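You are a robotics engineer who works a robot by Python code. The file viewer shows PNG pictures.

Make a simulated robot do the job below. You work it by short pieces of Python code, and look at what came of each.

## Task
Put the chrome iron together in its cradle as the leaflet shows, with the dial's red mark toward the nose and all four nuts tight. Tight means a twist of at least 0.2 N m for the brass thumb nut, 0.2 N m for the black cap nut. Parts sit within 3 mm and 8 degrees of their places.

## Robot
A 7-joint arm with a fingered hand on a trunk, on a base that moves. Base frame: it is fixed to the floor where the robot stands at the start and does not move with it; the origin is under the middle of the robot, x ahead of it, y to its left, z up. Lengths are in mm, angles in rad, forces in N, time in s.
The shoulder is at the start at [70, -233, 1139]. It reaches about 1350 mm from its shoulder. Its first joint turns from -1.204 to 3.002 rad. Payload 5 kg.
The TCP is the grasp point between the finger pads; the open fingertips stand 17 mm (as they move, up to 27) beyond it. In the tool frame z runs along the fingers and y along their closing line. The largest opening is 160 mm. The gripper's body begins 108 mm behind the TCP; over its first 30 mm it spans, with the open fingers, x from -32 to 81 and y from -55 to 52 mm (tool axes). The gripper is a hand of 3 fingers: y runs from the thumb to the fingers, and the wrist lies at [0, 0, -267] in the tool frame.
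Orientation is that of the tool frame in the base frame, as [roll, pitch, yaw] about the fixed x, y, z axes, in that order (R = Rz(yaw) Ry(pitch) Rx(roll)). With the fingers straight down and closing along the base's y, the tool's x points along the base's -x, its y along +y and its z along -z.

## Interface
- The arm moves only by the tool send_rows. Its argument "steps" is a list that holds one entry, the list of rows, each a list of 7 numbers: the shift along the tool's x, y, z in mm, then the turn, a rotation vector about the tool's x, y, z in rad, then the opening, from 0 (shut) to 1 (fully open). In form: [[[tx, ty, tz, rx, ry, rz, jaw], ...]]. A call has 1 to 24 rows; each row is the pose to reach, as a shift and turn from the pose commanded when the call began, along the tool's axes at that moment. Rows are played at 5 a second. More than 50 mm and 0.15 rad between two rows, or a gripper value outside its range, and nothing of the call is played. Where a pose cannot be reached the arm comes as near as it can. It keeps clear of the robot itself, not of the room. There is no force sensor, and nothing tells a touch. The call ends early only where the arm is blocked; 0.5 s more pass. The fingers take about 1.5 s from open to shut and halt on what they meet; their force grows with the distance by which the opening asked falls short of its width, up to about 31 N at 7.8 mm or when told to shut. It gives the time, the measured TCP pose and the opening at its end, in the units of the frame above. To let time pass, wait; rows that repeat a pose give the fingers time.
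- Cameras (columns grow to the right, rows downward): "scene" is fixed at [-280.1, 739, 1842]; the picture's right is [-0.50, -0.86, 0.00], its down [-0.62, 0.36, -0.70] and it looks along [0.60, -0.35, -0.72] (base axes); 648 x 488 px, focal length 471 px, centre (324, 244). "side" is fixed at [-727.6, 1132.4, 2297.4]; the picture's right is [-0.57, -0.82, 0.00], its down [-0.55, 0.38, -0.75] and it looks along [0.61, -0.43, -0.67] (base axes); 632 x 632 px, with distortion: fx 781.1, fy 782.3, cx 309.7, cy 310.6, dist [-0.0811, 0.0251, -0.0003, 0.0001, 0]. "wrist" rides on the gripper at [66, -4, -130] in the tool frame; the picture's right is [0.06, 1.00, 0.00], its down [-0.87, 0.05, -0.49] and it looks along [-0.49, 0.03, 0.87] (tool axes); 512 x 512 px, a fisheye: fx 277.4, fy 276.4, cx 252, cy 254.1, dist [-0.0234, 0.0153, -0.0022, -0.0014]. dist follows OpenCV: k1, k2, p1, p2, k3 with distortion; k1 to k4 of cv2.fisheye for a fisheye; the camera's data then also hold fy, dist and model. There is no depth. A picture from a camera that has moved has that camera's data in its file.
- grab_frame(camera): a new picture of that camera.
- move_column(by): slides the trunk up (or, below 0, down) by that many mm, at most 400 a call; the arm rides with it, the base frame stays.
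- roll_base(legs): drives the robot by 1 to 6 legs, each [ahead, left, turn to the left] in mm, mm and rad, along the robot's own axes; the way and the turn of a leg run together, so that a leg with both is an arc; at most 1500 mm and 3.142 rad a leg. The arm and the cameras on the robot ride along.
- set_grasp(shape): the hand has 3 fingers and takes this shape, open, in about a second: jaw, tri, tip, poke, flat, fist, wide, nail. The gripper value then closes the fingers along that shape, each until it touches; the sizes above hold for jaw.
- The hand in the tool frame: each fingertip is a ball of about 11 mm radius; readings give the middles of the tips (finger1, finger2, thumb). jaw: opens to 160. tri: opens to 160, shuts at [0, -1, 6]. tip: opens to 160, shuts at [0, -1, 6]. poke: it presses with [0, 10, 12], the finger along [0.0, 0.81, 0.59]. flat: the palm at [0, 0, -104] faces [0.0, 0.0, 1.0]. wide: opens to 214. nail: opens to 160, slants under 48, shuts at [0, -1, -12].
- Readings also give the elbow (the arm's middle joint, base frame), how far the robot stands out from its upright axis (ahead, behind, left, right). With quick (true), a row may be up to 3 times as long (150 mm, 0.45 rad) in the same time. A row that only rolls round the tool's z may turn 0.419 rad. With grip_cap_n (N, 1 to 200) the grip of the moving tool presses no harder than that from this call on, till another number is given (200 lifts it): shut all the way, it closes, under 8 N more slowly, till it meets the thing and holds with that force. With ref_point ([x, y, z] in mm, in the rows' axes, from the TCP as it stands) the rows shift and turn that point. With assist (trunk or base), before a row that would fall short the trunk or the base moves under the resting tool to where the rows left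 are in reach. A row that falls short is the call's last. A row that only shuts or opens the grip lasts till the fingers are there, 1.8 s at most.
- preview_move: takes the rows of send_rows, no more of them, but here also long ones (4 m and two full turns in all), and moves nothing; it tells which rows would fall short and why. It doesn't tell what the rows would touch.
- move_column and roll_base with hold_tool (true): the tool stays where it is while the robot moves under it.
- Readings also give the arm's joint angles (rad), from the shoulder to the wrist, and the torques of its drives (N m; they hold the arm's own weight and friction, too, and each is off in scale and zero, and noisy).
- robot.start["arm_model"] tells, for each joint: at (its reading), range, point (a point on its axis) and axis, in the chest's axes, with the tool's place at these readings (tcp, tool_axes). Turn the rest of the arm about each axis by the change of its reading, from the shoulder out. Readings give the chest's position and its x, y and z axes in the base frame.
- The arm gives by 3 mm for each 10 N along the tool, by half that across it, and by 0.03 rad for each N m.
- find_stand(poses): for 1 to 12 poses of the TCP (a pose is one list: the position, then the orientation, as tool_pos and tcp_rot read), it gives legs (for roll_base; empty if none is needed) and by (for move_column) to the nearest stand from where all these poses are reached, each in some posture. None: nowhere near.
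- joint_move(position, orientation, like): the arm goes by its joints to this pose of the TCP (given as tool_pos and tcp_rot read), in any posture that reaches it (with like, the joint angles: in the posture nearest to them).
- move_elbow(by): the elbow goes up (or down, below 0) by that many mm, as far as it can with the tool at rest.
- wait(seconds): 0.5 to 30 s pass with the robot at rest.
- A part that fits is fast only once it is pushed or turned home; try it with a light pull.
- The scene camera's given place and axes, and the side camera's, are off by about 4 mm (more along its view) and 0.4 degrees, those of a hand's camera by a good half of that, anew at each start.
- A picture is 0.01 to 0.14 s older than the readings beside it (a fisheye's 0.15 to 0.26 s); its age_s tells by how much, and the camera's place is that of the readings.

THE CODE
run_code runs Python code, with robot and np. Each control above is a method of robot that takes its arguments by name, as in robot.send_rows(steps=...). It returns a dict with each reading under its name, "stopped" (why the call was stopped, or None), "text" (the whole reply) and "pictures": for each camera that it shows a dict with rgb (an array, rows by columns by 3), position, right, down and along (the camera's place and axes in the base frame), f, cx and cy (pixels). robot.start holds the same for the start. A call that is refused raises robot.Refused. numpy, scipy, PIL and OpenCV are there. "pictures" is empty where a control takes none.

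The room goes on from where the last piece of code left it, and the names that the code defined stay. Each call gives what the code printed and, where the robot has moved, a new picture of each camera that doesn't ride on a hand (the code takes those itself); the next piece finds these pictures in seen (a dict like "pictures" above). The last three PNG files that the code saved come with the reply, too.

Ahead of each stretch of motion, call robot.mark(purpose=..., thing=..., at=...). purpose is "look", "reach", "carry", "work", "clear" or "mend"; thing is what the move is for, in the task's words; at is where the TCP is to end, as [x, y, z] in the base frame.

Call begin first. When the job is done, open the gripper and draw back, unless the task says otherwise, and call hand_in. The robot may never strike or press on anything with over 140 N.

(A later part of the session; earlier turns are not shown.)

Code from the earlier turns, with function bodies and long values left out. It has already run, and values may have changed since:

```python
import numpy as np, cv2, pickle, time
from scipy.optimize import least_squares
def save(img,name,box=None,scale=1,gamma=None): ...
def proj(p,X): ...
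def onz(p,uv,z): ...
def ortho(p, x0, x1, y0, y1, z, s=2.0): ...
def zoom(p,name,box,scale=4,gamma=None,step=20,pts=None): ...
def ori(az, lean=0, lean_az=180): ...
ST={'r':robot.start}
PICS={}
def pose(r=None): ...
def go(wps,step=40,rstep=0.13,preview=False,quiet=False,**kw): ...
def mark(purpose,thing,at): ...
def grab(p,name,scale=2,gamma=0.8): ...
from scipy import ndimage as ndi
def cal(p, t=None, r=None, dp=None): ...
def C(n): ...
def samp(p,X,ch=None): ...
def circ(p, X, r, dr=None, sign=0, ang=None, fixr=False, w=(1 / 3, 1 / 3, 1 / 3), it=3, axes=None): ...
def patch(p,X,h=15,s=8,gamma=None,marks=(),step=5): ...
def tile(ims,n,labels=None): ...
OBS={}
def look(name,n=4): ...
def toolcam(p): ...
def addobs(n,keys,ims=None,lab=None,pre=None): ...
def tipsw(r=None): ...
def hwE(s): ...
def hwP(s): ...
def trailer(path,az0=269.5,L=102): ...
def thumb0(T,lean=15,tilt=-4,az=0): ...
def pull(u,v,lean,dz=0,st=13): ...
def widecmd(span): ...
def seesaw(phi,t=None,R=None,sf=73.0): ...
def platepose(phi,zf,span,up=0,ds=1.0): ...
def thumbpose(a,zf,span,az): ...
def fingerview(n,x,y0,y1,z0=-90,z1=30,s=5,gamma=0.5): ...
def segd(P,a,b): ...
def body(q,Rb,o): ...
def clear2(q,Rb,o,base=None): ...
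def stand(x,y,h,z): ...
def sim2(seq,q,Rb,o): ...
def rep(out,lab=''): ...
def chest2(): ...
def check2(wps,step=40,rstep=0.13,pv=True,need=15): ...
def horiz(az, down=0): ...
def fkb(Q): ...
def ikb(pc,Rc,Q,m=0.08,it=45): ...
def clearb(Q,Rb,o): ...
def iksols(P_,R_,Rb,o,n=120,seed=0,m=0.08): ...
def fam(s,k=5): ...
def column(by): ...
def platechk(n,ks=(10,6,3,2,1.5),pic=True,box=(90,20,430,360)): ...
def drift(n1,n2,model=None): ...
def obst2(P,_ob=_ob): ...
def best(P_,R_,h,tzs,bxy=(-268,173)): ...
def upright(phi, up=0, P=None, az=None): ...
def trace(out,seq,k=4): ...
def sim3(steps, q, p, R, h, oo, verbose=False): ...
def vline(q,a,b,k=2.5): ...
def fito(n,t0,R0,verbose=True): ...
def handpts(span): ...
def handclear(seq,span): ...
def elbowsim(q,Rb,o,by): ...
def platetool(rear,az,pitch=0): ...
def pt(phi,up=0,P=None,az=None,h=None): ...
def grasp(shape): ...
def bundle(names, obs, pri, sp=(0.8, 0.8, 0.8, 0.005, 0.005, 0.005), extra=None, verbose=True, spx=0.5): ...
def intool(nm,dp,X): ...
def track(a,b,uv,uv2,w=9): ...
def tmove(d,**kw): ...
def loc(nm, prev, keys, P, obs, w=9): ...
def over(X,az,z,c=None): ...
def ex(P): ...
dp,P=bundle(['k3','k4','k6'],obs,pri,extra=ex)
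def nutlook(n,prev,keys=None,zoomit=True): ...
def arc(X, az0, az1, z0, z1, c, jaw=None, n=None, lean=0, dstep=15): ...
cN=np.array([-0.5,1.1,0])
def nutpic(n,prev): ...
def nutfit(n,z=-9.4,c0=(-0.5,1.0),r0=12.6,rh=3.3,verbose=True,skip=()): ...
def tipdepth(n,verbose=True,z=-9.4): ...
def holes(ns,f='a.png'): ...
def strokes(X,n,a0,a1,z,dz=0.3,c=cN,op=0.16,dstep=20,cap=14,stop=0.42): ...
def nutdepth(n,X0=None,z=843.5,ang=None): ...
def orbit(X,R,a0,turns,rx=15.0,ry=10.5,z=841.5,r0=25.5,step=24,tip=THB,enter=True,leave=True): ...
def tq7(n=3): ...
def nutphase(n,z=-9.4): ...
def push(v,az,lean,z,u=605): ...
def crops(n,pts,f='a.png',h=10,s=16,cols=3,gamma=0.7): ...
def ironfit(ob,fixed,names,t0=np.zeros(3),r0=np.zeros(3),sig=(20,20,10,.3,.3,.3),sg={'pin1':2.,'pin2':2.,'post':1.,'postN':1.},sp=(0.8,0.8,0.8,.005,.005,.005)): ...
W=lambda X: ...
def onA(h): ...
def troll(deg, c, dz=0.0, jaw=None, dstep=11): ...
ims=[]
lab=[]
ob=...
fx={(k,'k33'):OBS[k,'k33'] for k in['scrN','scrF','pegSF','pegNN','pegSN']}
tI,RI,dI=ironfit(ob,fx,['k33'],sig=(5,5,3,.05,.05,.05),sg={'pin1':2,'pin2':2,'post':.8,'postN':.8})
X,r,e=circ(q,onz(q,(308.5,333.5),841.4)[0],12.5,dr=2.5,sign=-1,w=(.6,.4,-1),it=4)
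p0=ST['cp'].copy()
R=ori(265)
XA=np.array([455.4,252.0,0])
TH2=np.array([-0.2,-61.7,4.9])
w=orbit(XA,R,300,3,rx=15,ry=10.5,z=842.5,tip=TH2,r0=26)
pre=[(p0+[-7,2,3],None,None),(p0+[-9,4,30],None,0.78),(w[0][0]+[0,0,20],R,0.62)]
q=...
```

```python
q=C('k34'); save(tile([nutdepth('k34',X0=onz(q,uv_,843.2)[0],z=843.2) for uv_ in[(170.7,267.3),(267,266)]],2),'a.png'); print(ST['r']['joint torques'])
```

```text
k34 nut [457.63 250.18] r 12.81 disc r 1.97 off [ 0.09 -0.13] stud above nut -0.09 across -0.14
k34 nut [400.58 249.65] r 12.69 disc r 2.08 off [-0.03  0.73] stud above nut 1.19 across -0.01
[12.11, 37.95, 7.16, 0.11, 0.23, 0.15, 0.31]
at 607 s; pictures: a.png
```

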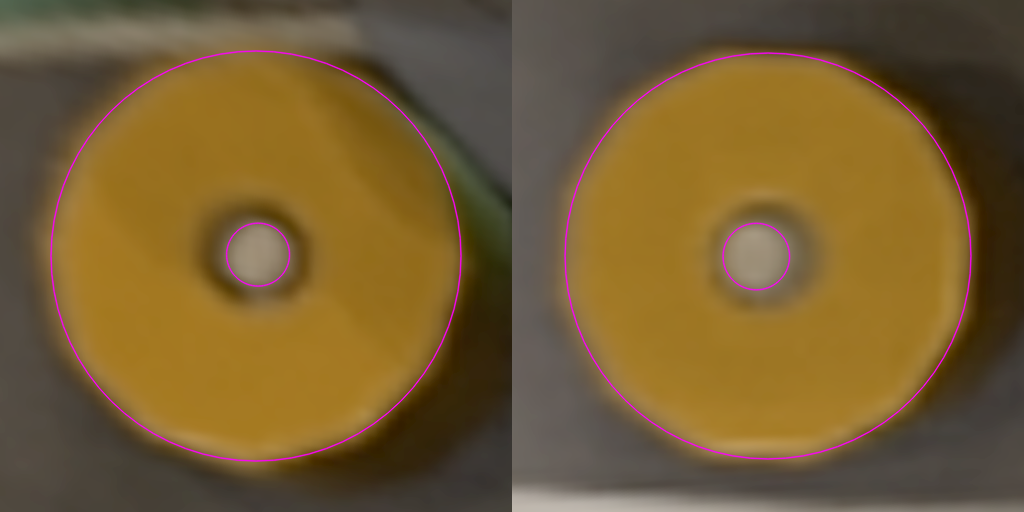

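```python
def lagof(X,a):
    t=tipsw()[2]; d=t[:2]-X[:2]; return (np.degrees(np.arctan2(d[1],d[0]))-a+180)%360-180,np.linalg.norm(d),t[2]
XAr=np.array([456.8,251.5]); a=300
w=orbit(XA,R,a,1+1/15,rx=15.5,ry=11,z=841.8,tip=TH2,enter=False,leave=False); go(w,quiet=True); a-=384; print(a%360,lagof(XAr,a),ST['r']['joint torques'][3:],ST['r']['stopped'])
for i in range(5):
    if ST['r']['stopped'] or lagof(XAr,a)[0]>42: break
    w=orbit(XA,R,a,4/15,rx=15.5,ry=11,z=841.8,tip=TH2,enter=False,leave=False); go(w,quiet=True); a-=96; print(a%360,lagof(XAr,a),ST['r']['joint torques'][3:],ST['r']['stopped'])
q=cal(look('k35')); grab(q,'a.png',2,0.7); print(lagof(XAr,a))
```

```text
276 (np.float64(0.6271205582409607), np.float64(21.790120868501837), np.float64(843.1259031097605)) [-2.57, 3.27, -0.61, -0.48] None
180 (np.float64(41.68897815028515), np.float64(21.695301997441497), np.float64(845.4289464865199)) [-5.66, 7.64, -2.74, -1.48] None
84 (np.float64(3.3931114861063634), np.float64(19.518337335956822), np.float64(845.9251346420373)) [-0.24, -2.42, 0.08, 0.03] None
348 (np.float64(33.76157388012234), np.float64(19.06522133802633), np.float64(845.6383715564942)) [5.28, -6.24, 2.78, 1.35] None
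252 (np.float64(0.6842701811178813), np.float64(20.886251757070784), np.float64(845.3870696615976)) [-1.98, 2.94, -0.56, -0.41] None
156 (np.float64(43.75802201815259), np.float64(20.27853785061606), np.float64(845.4377166354705)) [-7.55, 3.53, -2.63, -0.37] None
(np.float64(8.310453610948457), np.float64(21.343126665035538), np.float64(845.0159853533426))
at 619 s; pictures: scene, side, a.png
```

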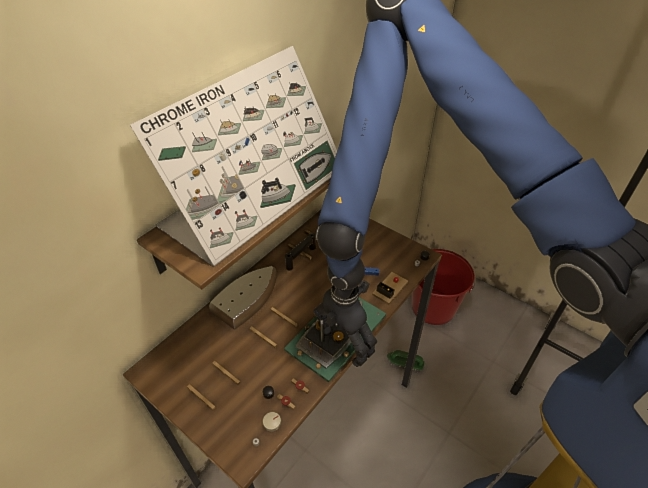

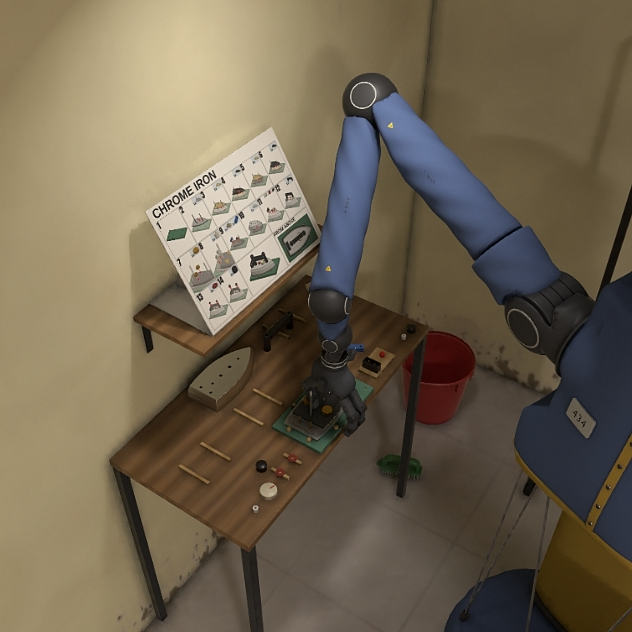

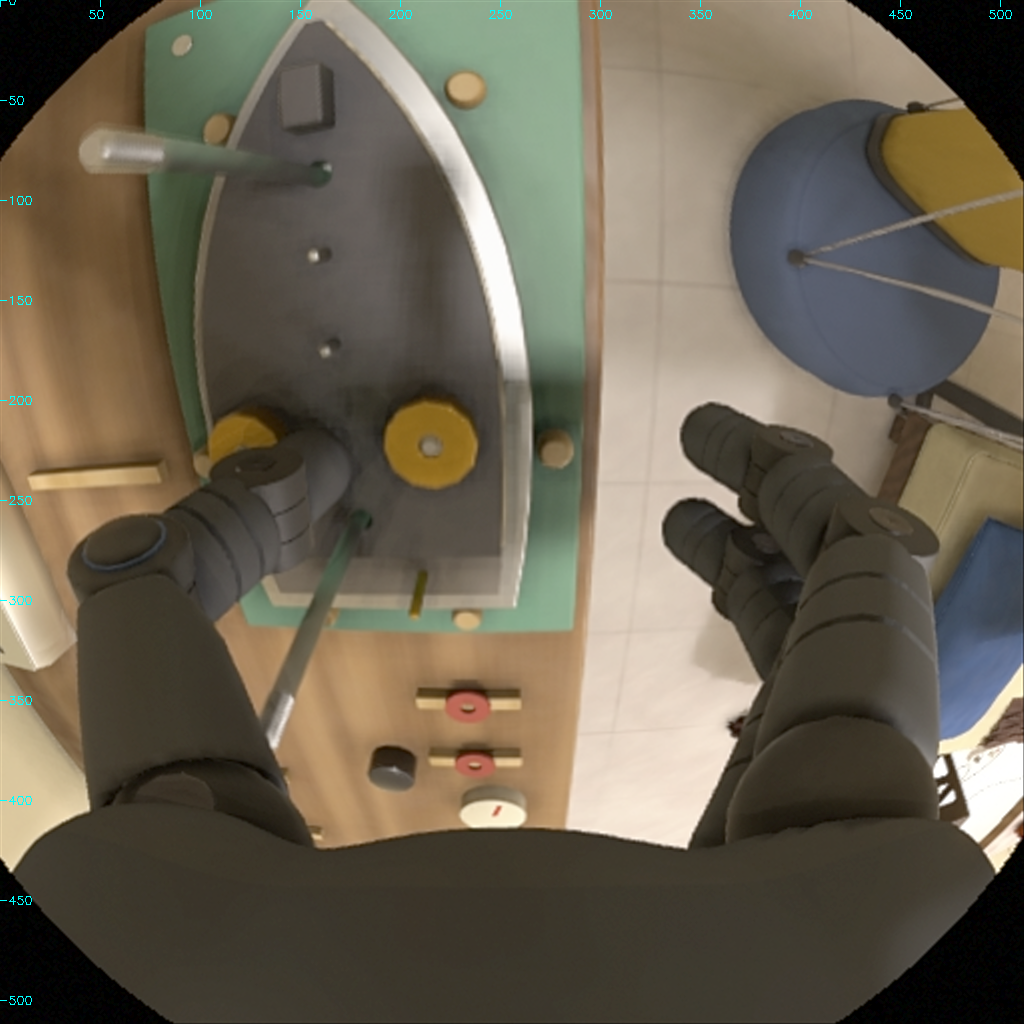

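```python
p0=ST['cp'].copy(); pe,Re=over(XA,313,860,cN)
wps=[(p0+[-11,4,2],None,None),(p0+[-11,2,26],None,0.6),((p0+pe)/2+[0,-6,14],ori(289),0.38),(pe+[0,0,6],Re,0.2),(pe-[0,0,6],Re,0.18)]
mark('reach','second brass thumb nut',[pe[0],pe[1],832])
if check2(wps,rstep=0.145,need=10):
    go(wps,rstep=0.145); q=cal(look('k36')); print(ST['r']['fingertips']); grab(q,'a.png',2,0.7)
    save(nutdepth('k36',z=843.2,X0=np.array([457,251.5,843.2])),'b.png')
```

```text
sim q [-0.13  2.13 -0.69  2.26 -0.6   0.   -0.64] elb [ 443.    9. 1564.] err 0.0 {'shelf': 57, 'studs': 31, 'leaflet': 59} margin 0.09 j4
9 rows: every row is in reach
t 622.1 p [457.49 251.16 853.1 ] az 312.79 z [0.008, -0.012, -1.0] open 30.7 stop None
   q [-0.138, 2.128, -0.681, 2.264, -0.614, -0.016, -0.634] elb [ 441.   13. 1569.] chest z 1298.1 tq [15.15, 40.25, 8.34, -1.26, -0.04, -0.29, 0.13]
   meas-cmd [ 0.94 -1.23 -0.9 ] [-0.69 -0.44 -0.21]
[[14.8, 25.1, -11.6], [-14.3, 24.5, -11.4], [0.1, -25.5, -13.0]]
k36 nut [457.47 252.11] r 12.49 disc r 2.08 off [-0.46  0.35] stud above nut 1.21 across 0.07
at 623 s; pictures: scene, side, a.png, b.png
```

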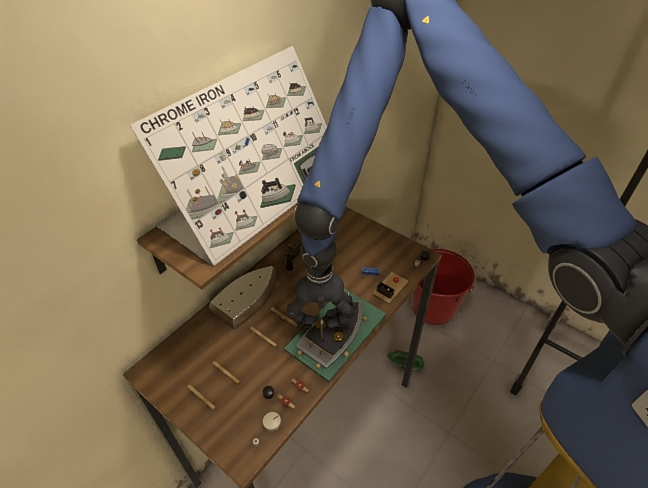

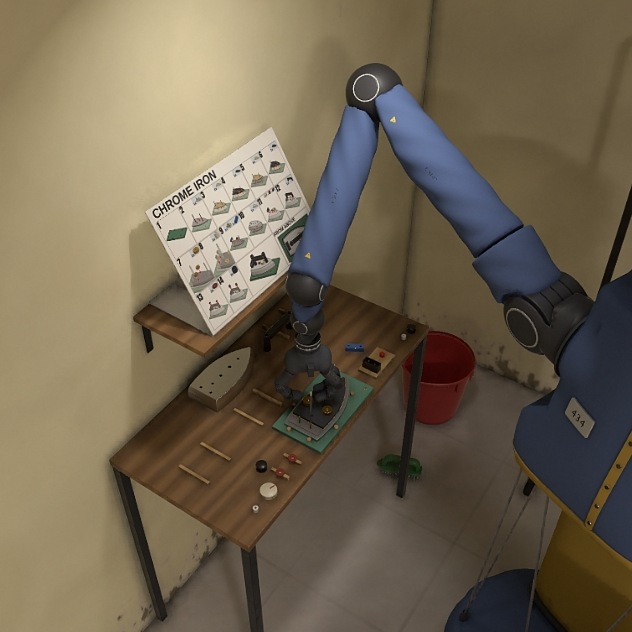

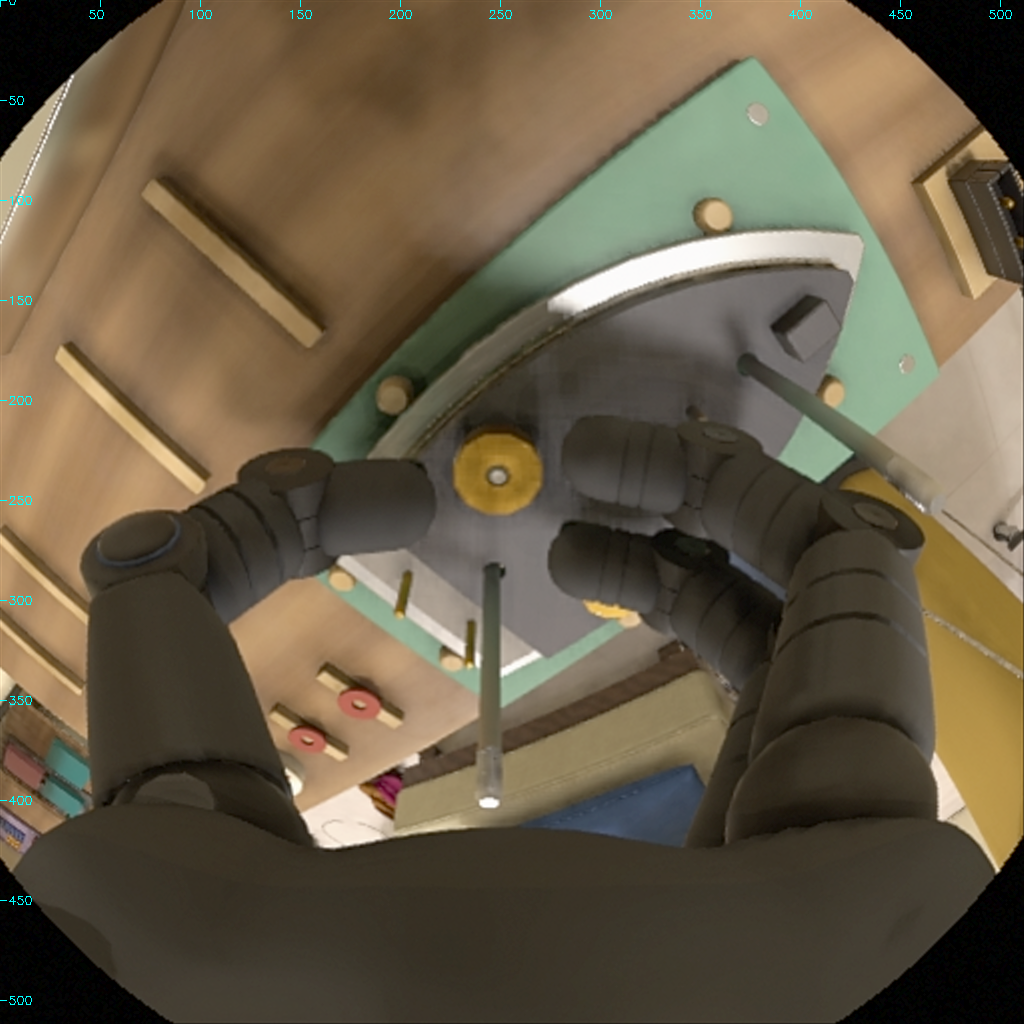

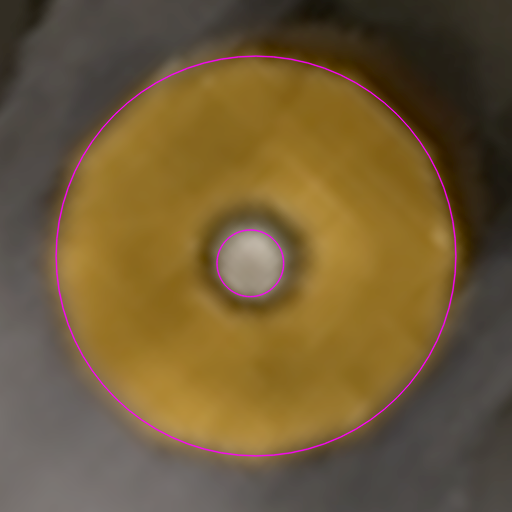

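```python
pk=PICS['k36']; St=(np.array([457.0,252.46,843.2])-pk['tp'])@pk['tR']; print(St)
d=np.array([St[0]+0.2,St[1]-0.8,St[2]+10.6])
go([tmove([d[0],d[1],d[2]-8]),tmove(d)],quiet=True); mark('work','second brass thumb nut',ST['cp'])
go([(None,None,0.0)],grip_cap_n=28); look('k37'); print(ST['r']['fingertips'],ST['r']['joint torques']); nutphase('k37')
cA=np.array([-0.3,0.8,0])
go(troll(17,cA,0.3,0.0,dstep=4.5)); look('k38'); print(ST['r']['fingertips'],ST['r']['joint torques']); nutphase('k38')
save(tile([zoom(C(k),None,(212,212,292,292),8,0.6,10) for k in('k37','k38')],2),'a.png')
```

```text
[-1.56 -0.37  9.78]
t 624.7 p [457.81 253.93 833.9 ] az 312.67 z [0.008, -0.012, -1.0] open 6.5 stop None
   q [-0.168, 2.086, -0.663, 2.246, -0.623, -0.044, -0.639] elb [ 450.   15. 1547.] chest z 1298.1 tq [14.86, 39.68, 8.49, -1.9, -0.3, -0.05, 0.12]
   meas-cmd [ 1.33 -0.25  0.28] [-0.69 -0.44 -0.33]
[[15.2, 10.2, -13.3], [-14.7, 10.4, -11.3], [0.4, -15.0, -14.7]] [14.54, 40.49, 8.33, -0.47, -0.91, 0.5, 0.11]
k37 az 312.8 centre [-0.86  2.15] apothem 12.51 vertex in tool 4.8 world 8.0 res 0.10 58
t 626.6 p [458.99 252.83 832.9 ] az 296.80 z [-0.013, -0.01, -1.0] open 2.1 stop None
   q [-0.136, 2.072, -0.675, 2.236, -0.646, -0.021, -0.374] elb [ 452.    5. 1539.] chest z 1299.0 tq [15.46, 37.72, 10.48, 1.71, 1.23, 0.82, 0.81]
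   meas-cmd [ 2.45 -1.11 -0.42] [-0.55  0.72  0.8 ]
[[15.1, 8.3, -12.3], [-14.7, 10.4, -11.3], [0.8, -13.7, -13.5]] [15.63, 39.56, 10.88, 1.3, 1.24, 0.78, 0.95]
k38 az 296.7 centre [-1.22  3.16] apothem 12.23 vertex in tool 6.6 world 20.1 res 0.07 48
at 627 s; pictures: scene, side, a.png
```

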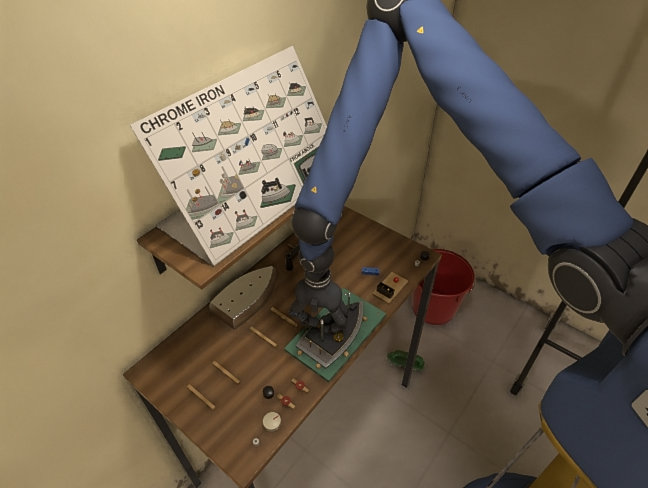

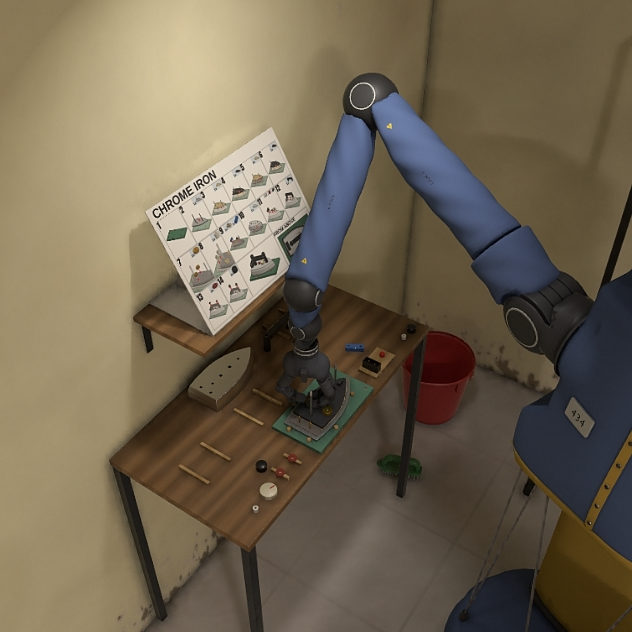

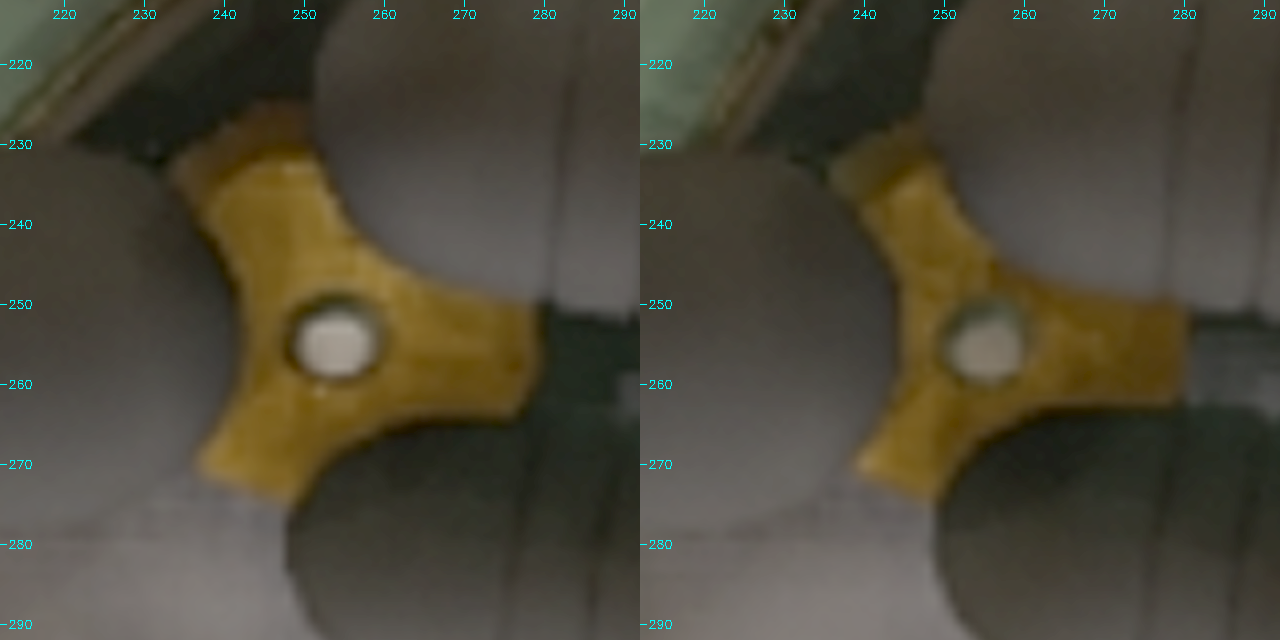

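```python
ims=[]
for n,z in(('k36',842),('k37',842),('k38',842)):
    q=C(n); X=onz(q,{'k36':(249,238),'k37':(254,255),'k38':(255,255.5)}[n],843.2)[0]; X=onz(q,proj(q,X-[0,0,1.3])[0],z)[0]; ims.append(patch(q,X,16,13,0.55))
save(tile(ims,3),'a.png'); grab(C('k38'),'b.png',2,0.7)
```

```text
at 627 s; pictures: a.png, b.png
```

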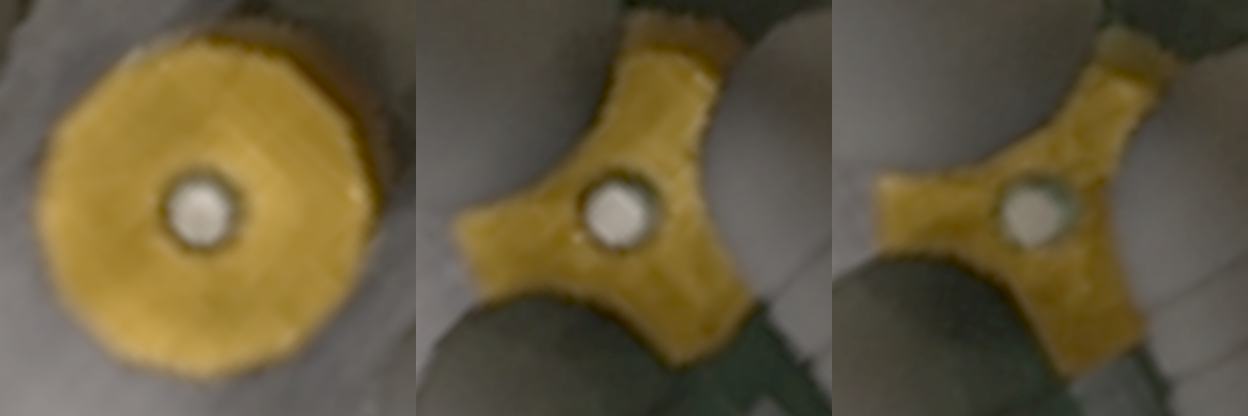

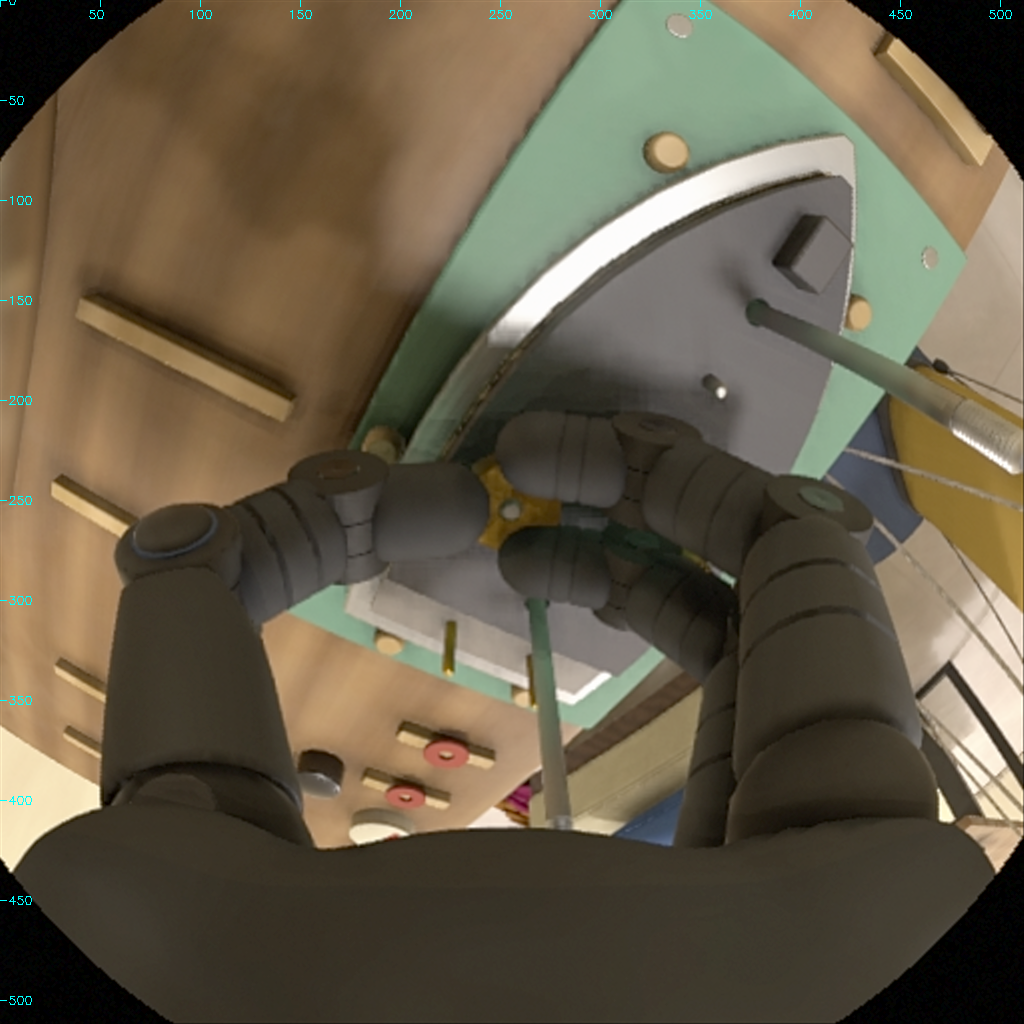

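```python
go([(None,None,0.17)],quiet=True); look('k39'); print(ST['r']['fingertips'],ST['r']['joint torques']); nutphase('k39')
pk=PICS['k39']; qt=toolcam(pk); X,r,e=circ(qt,[-0.5,2,-9.0],12.5,dr=3,sign=-1,w=(.6,.4,-1),it=4); print(X,r)
zoom(C('k39'),'a.png',(212,212,292,292),8,0.6,10)
```

```text
[[14.8, 24.2, -11.9], [-15.4, 23.4, -11.8], [0.4, -25.8, -12.6]] [13.84, 37.47, 8.89, -1.86, 1.04, -0.49, 0.31]
k39 az 295.9 centre [0.86 2.02] apothem 12.31 vertex in tool 12.5 world 13.4 res 0.04 101
[ 0.62  2.02 -9.  ] 12.442538225913596
at 630 s; pictures: scene, side, a.png
```

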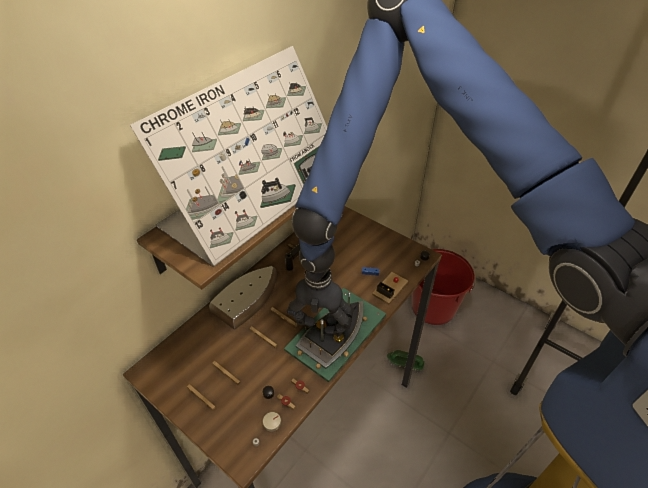

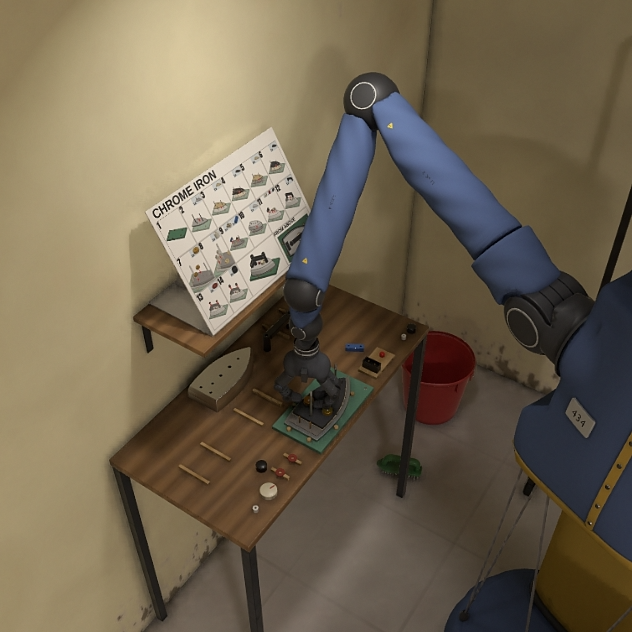

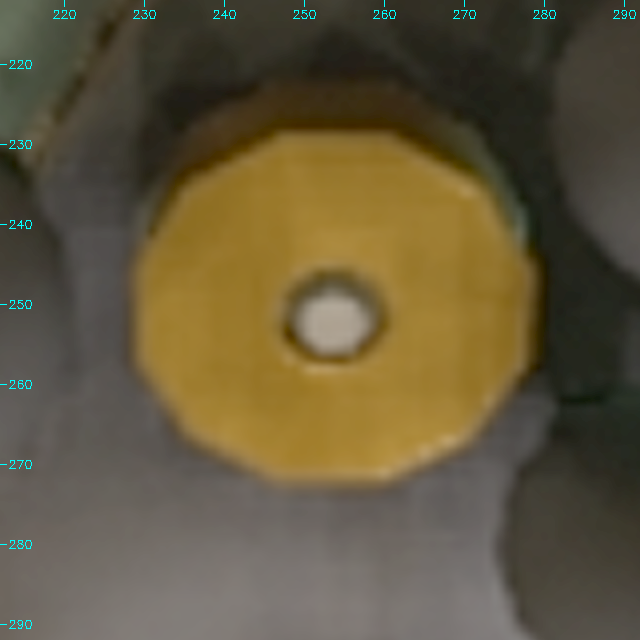

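```python
print('k36'); 
def nutphase2(n,X0,z):
    q=C(n); X,r,e=circ(q,np.r_[X0[:2],z],12.5,dr=3,sign=-1,w=(.6,.4,-1),it=4)
    a=np.radians(np.arange(0,360,2.0)); rs=np.linspace(r-2,r+2,81); dirs=np.c_[np.cos(a),np.sin(a),0*a]
    v=samp(q,X+rs[None,:,None]*dirs[:,None,:]); y=v[...,0]*0.6+v[...,1]*0.4-v[...,2]
    g=-ndi.gaussian_filter1d(y,5,axis=1,order=1); re=rs[g.argmax(1)]; gm=g.max(1); ok=(abs(re-np.median(re))<0.7)&(gm>0.3*np.median(gm))
    def f(x):
        t=(a-x[0]+np.pi/12)%(np.pi/6)-np.pi/12; t=np.pi/12-abs(t)
        return (x[1]/np.cos(t)+x[2]*np.cos(a)+x[3]*np.sin(a)-re)[ok]
    best=min((least_squares(f,[p0,r-.2,0,0],loss='cauchy',f_scale=0.12) for p0 in np.radians([0,7.5,15,22.5])),key=lambda s:s.cost)
    print(n,'centre',X[:2]+best.x[2:],'apothem %.2f world vertex %.1f'%(best.x[1],np.degrees(best.x[0])%30),ok.sum())
nutphase2('k36',[457.5,252.1],841.6); nutphase2('k39',pk['tp']+pk['tR']@[0.6,2,0],841.6)
XAc=ST['cp']+ST['cR']@np.array([0.2,1.8,0]); zc=ST['cp'][2]-1.2; cL=np.array([-0.3,2.0,0])
wps=arc(XAc,296,304,zc+3,zc+2.5,cL,jaw=0.17,n=1,lean=-6)+arc(XAc,304,322,zc+2.5,zc,cL,jaw=0.17,n=3,lean=-6)
if check2(wps,need=10):
    go(wps,rstep=0.14); look('k40'); print(ST['r']['joint torques']); nutphase2('k40',pose()[0]+pose()[1]@[-.3,1,-9],841.6)
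    go([(None,None,0.0)],grip_cap_n=22,quiet=True); print(ST['r']['fingertips'],ST['r']['joint torques'])
    go(arc(XAc,322,302,zc,zc-0.3,cL,jaw=0.0,dstep=4,lean=-6)); look('k41'); print(ST['r']['fingertips'],ST['r']['joint torques'])
    ims=[]
    for n in('k40','k41'):
        q=C(n); X=PICS[n]['tp']+PICS[n]['tR']@[-.3,1,-9]; X[2]=841.6; ims.append(patch(q,X,17,15,0.55))
    save(tile(ims,2),'a.png')
```

```text
k36
k36 centre [456.96 252.63] apothem 12.50 world vertex 1.0 180
k39 centre [455.81 251.31] apothem 12.49 world vertex 13.2 180
sim q [-0.25  2.08 -0.56  2.19 -0.7   0.08 -0.78] elb [ 466.   31. 1534.] err 0.0 {'shelf': 34, 'studs': 21, 'parts': 78, 'leaflet': 36} margin 0.30 j4
5 rows: every row is in reach
t 634.1 p [459.35 253.76 833.  ] az 321.55 z [-0.052, -0.087, -0.995] open 27.7 stop None
   q [-0.253, 2.082, -0.56, 2.197, -0.703, 0.056, -0.773] elb [ 463.   37. 1544.] chest z 1300.4 tq [16.87, 37.56, 9.3, 0.23, 0.44, 0.91, 0.28]
   meas-cmd [ 2.88 -0.59  1.09] [-0.31 -0.78 -0.44]
[16.58, 36.95, 9.71, 0.74, 0.36, 0.82, -0.04]
k40 centre [454.   252.87] apothem 12.53 world vertex 13.3 180
[[15.0, 11.8, -9.5], [-15.0, 14.0, -10.9], [-0.2, -17.1, -12.4]] [16.7, 37.59, 8.29, -3.33, 0.47, -0.91, 0.15]
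t 638.4 p [459.39 251.92 832.1 ] az 301.79 z [-0.083, -0.067, -0.994] open 1.2 stop None
   q [-0.199, 2.066, -0.597, 2.185, -0.707, 0.093, -0.456] elb [ 460.   18. 1534.] chest z 1296.5 tq [14.69, 38.36, 7.88, 0.41, 0.14, 0.6, 0.03]
   meas-cmd [ 2.54 -1.84  0.49] [-0.66 -0.35 -0.21]
[[14.8, 0.2, -17.5], [-14.8, 14.4, -9.5], [0.2, -11.9, -16.8]] [13.78, 38.06, 6.01, 0.96, -0.57, 0.79, 0.17]
at 639 s; pictures: scene, side, a.png
```

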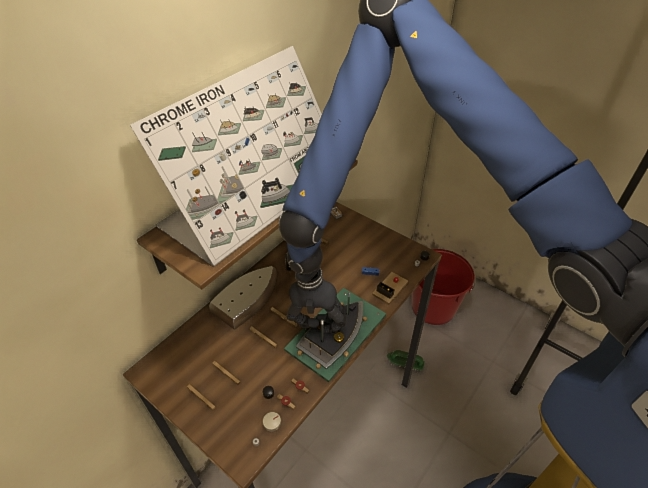

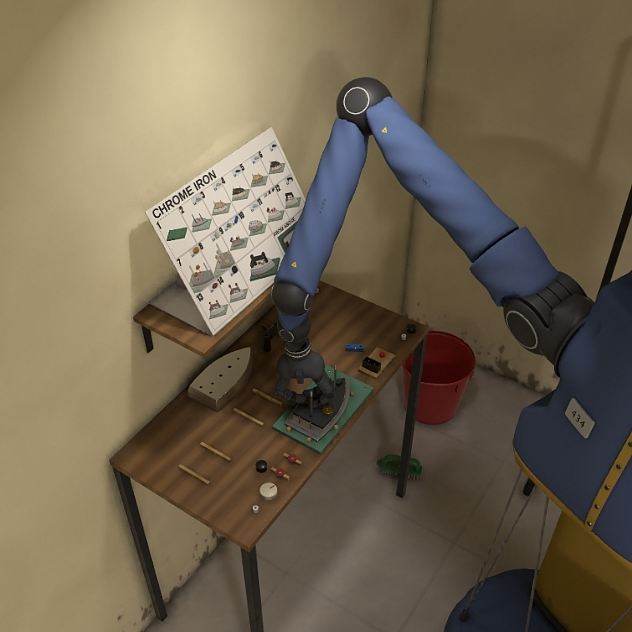

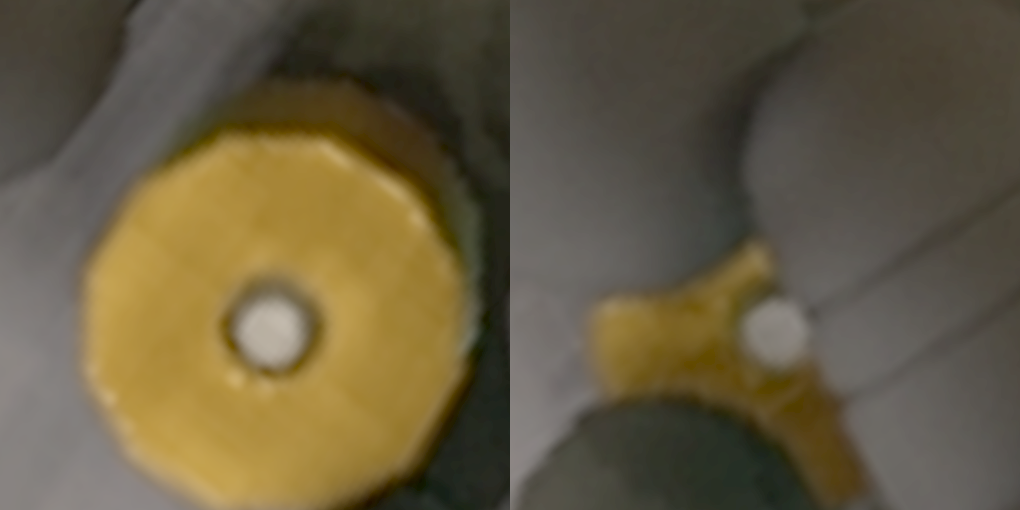

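```python
mark('mend','second brass thumb nut',ST['cp'])
go([(None,None,0.17)],quiet=True)
XAc=XAc+np.array([-4.0,-0.3,0]); cL=np.array([-0.3,1.0,0])
wps=arc(XAc,302,324,zc+4,zc+2,cL,jaw=0.17,n=3,lean=-4)
go(wps,rstep=0.14); look('k42'); print(ST['r']['joint torques'],ST['r']['fingertips'])
qt=toolcam(PICS['k42']); zt=-(841.5-PICS['k42']['tp'][2]); X,r,e=circ(qt,[0,1,zt],12.5,dr=4,sign=-1,w=(.6,.4,-1),it=5); print(X,r)
nutphase2('k42',PICS['k42']['tp']+PICS['k42']['tR']@X,841.5); grab(C('k42'),'a.png',2,0.7)
```

```text
t 641.6 p [455.18 251.84 833.4 ] az 323.85 z [-0.036, -0.063, -0.997] open 25.7 stop None
   q [-0.229, 2.094, -0.597, 2.225, -0.665, 0.021, -0.81] elb [ 457.   30. 1546.] chest z 1299.5 tq [15.15, 38.57, 7.46, -0.19, -0.54, 0.48, 0.16]
   meas-cmd [ 3.34 -1.45 -0.65] [-0.4  -0.28 -0.15]
[16.11, 38.77, 7.6, -0.88, -0.49, 0.34, 0.18] [[15.3, 24.2, -11.5], [-15.8, 24.9, -11.2], [-0.3, -26.4, -13.5]]
[ 1.14  0.75 -7.5 ] 12.659793610821495
k42 centre [454.36 251.52] apothem 12.57 world vertex 22.9 180
at 642 s; pictures: scene, side, a.png
```

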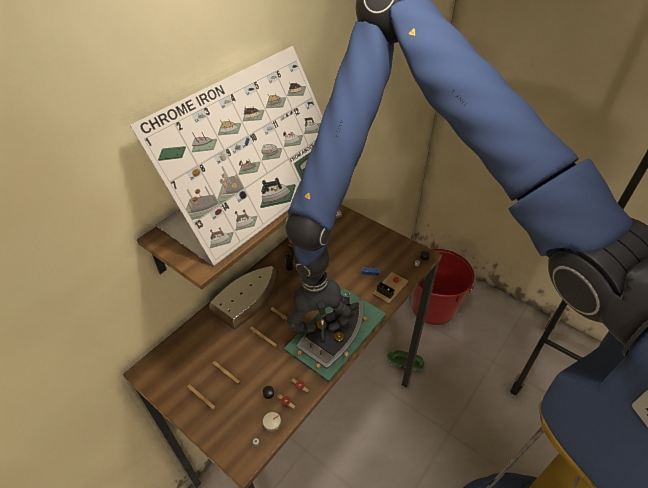

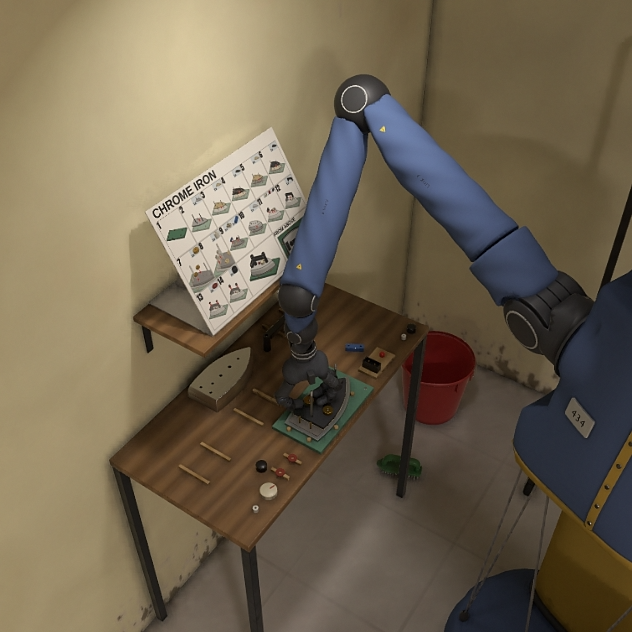

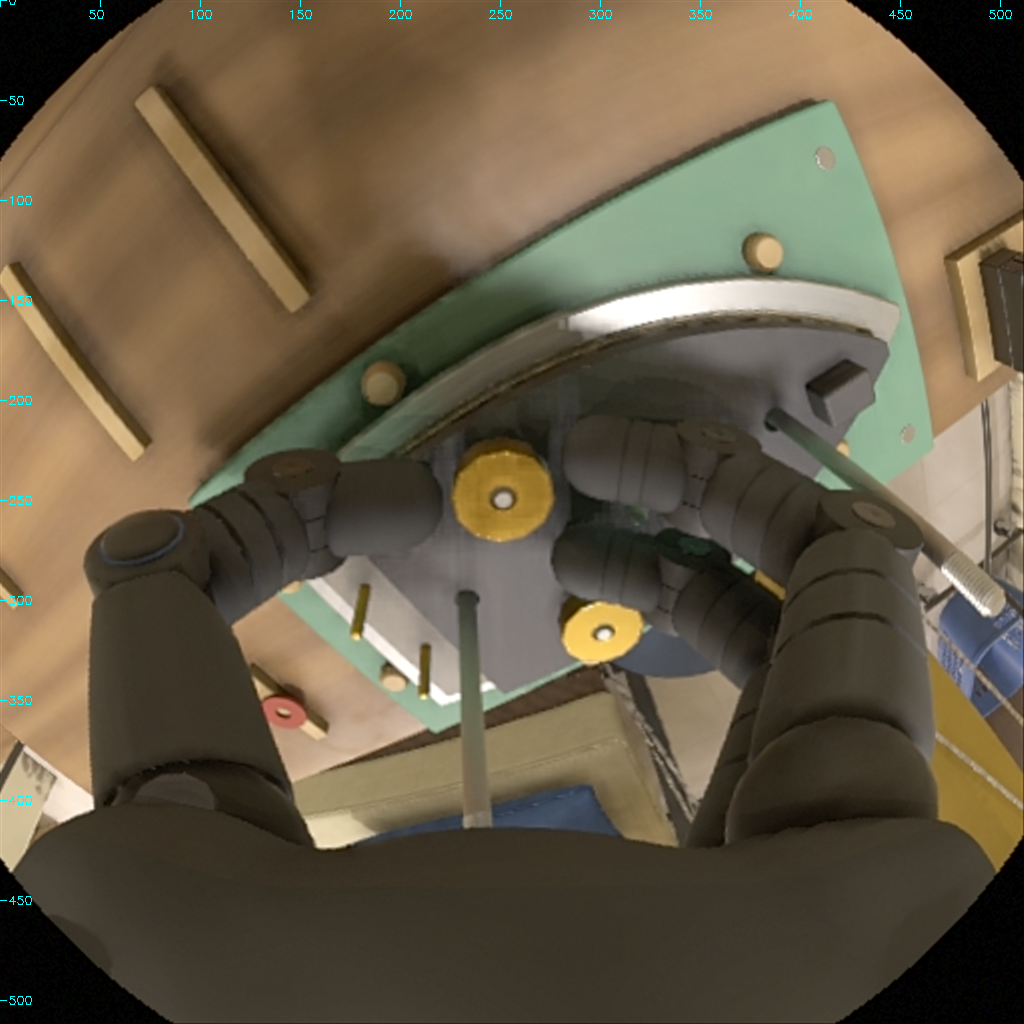

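```python
def studoff(n,c0,ang=None,z=-9.4):
    qt=toolcam(PICS[n]); X,r,e=circ(qt,[c0[0],c0[1],z],12.5,dr=3,sign=-1,w=(.6,.4,-1),it=4,ang=ang)
    Y,r2,e2=circ(qt,X-[0.6,0,0],2.1,dr=1.2,sign=-1,w=(0,0,1),it=4); print(n,'nut',X[:2],'r %.2f'%r,'disc',(Y-X)[:2],'r %.2f'%r2)
    o=ortho(qt,X[0]-6,X[0]+6,X[1]-6,X[1]+6,z,30); o=np.ascontiguousarray((255*(o/255.)**.6).astype(np.uint8)); cv2.drawMarker(o,(180,180),(255,0,255),cv2.MARKER_CROSS,12,1); return o
ga=list(range(-55,25,5))+list(range(155,235,5))+[85,90,95]
ims=[studoff('k22',(0.4,.5),ga),studoff('k23',(-0.3,.8),ga),studoff('k39',(.8,2),ga),studoff('k40',(-3,4),ga),studoff('k42',(2,.7),ga),studoff('k15',(-1,1.6),ga)]
save(tile(ims,3),'a.png')
```

```text
k22 nut [0.44 0.46] r 12.38 disc [-0.63  0.  ] r 2.09
k23 nut [-0.35  0.81] r 12.47 disc [-0.59  0.09] r 2.07
k39 nut [0.84 1.97] r 12.42 disc [-0.62  0.08] r 2.01
k40 nut [-2.59  4.55] r 12.60 disc [-0.4   0.37] r 2.04
k42 nut [2.04 0.61] r 12.54 disc [-0.47  0.28] r 2.06
k15 nut [-1.1   1.44] r 12.48 disc [0.38 0.09] r 2.01
at 642 s; pictures: a.png
```

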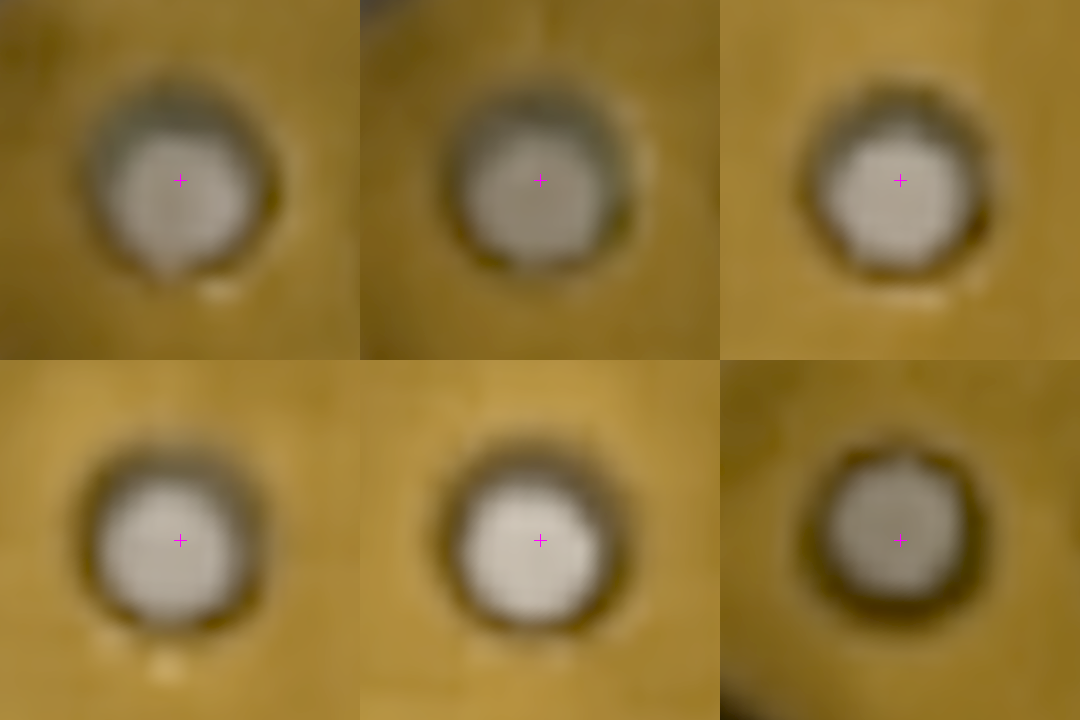

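```python
go([tmove([1.3,-0.4,2.8])],quiet=True); cL=np.array([-0.3,1.0,0]); XAc=ST['cp']+ST['cR']@cL; zc=XAc[2]; print(XAc,pose()[0])
mark('work','second brass thumb nut',ST['cp'])
go([(None,None,0.0)],grip_cap_n=20,quiet=True); print(ST['r']['fingertips'],ST['r']['joint torques'])
go(arc(XAc,324,305,zc,zc,cL,jaw=0.0,dstep=5,lean=-4)); look('k43'); print(ST['r']['fingertips'],ST['r']['joint torques']); nutphase('k43')
save(tile([zoom(C(k),None,(212,212,292,292),8,0.6,10) for k in('k42','k43')],2),'a.png')
```

```text
[452.18 252.07 831.3 ] [455.9  251.77 831.1 ]
[[14.3, 14.5, -9.7], [-15.5, 13.9, -11.7], [-0.6, -18.9, -13.3]] [14.58, 36.58, 7.46, -1.08, 0.28, 0.35, 0.27]
t 645.1 p [455.7  252.92 831.8 ] az 304.82 z [-0.05, -0.051, -0.997] open 1.8 stop None
   q [-0.187, 2.066, -0.618, 2.211, -0.688, 0.035, -0.499] elb [ 459.   18. 1538.] chest z 1299.5 tq [12.71, 39.13, 4.86, 0.86, -1.75, 1.14, 0.18]
   meas-cmd [2.53 0.53 0.57] [-0.64 -0.39 -0.18]
[[14.7, 13.2, -10.3], [-14.5, -1.7, -16.7], [-0.2, -14.9, -14.8]] [10.81, 38.35, 5.77, 1.67, -2.27, 1.1, 0.45]
k43 az 304.9 centre [-0.78  2.04] apothem 13.67 vertex in tool 21.1 world 13.8 res 0.10 37
at 646 s; pictures: scene, side, a.png
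```

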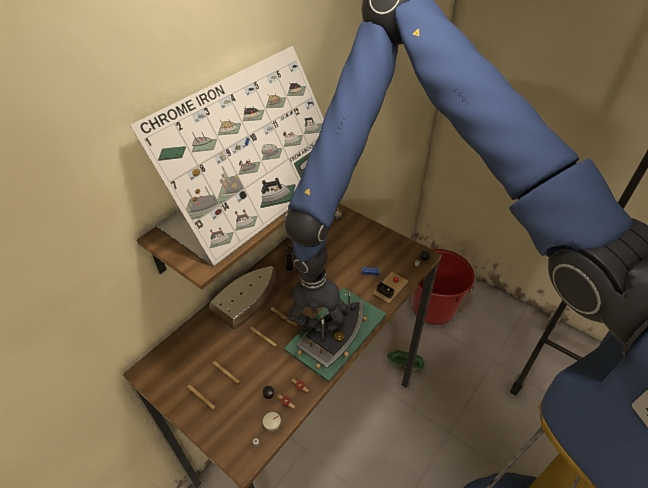

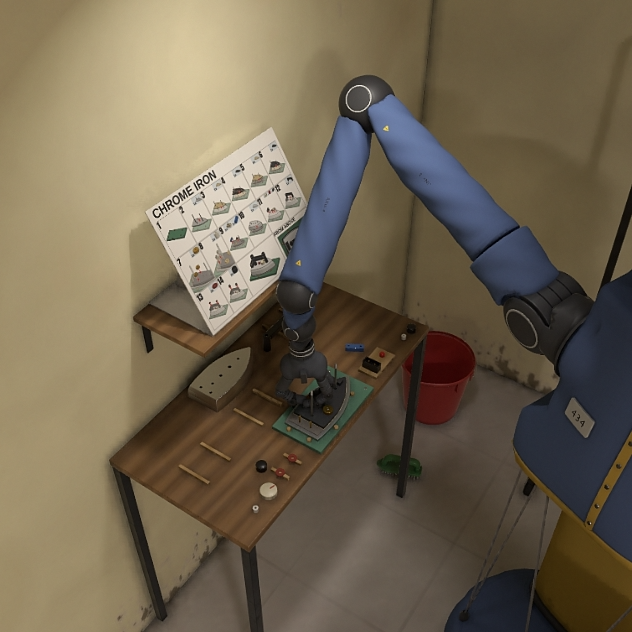

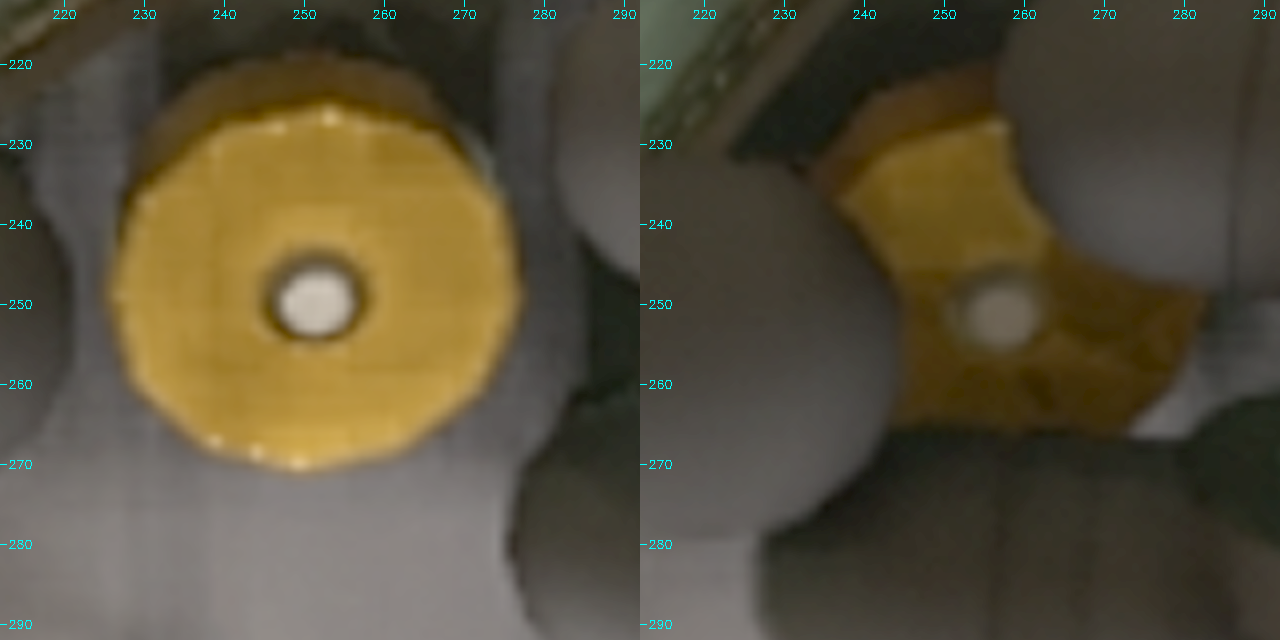

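```python
save(tile([fingerview('k22',26,30,95,-80,0,7),fingerview('k42',26,30,95,-80,0,7),fingerview('k4',14,-95,-30,-80,0,7)],3),'a.png')
```

```text
at 646 s; pictures: a.png
```

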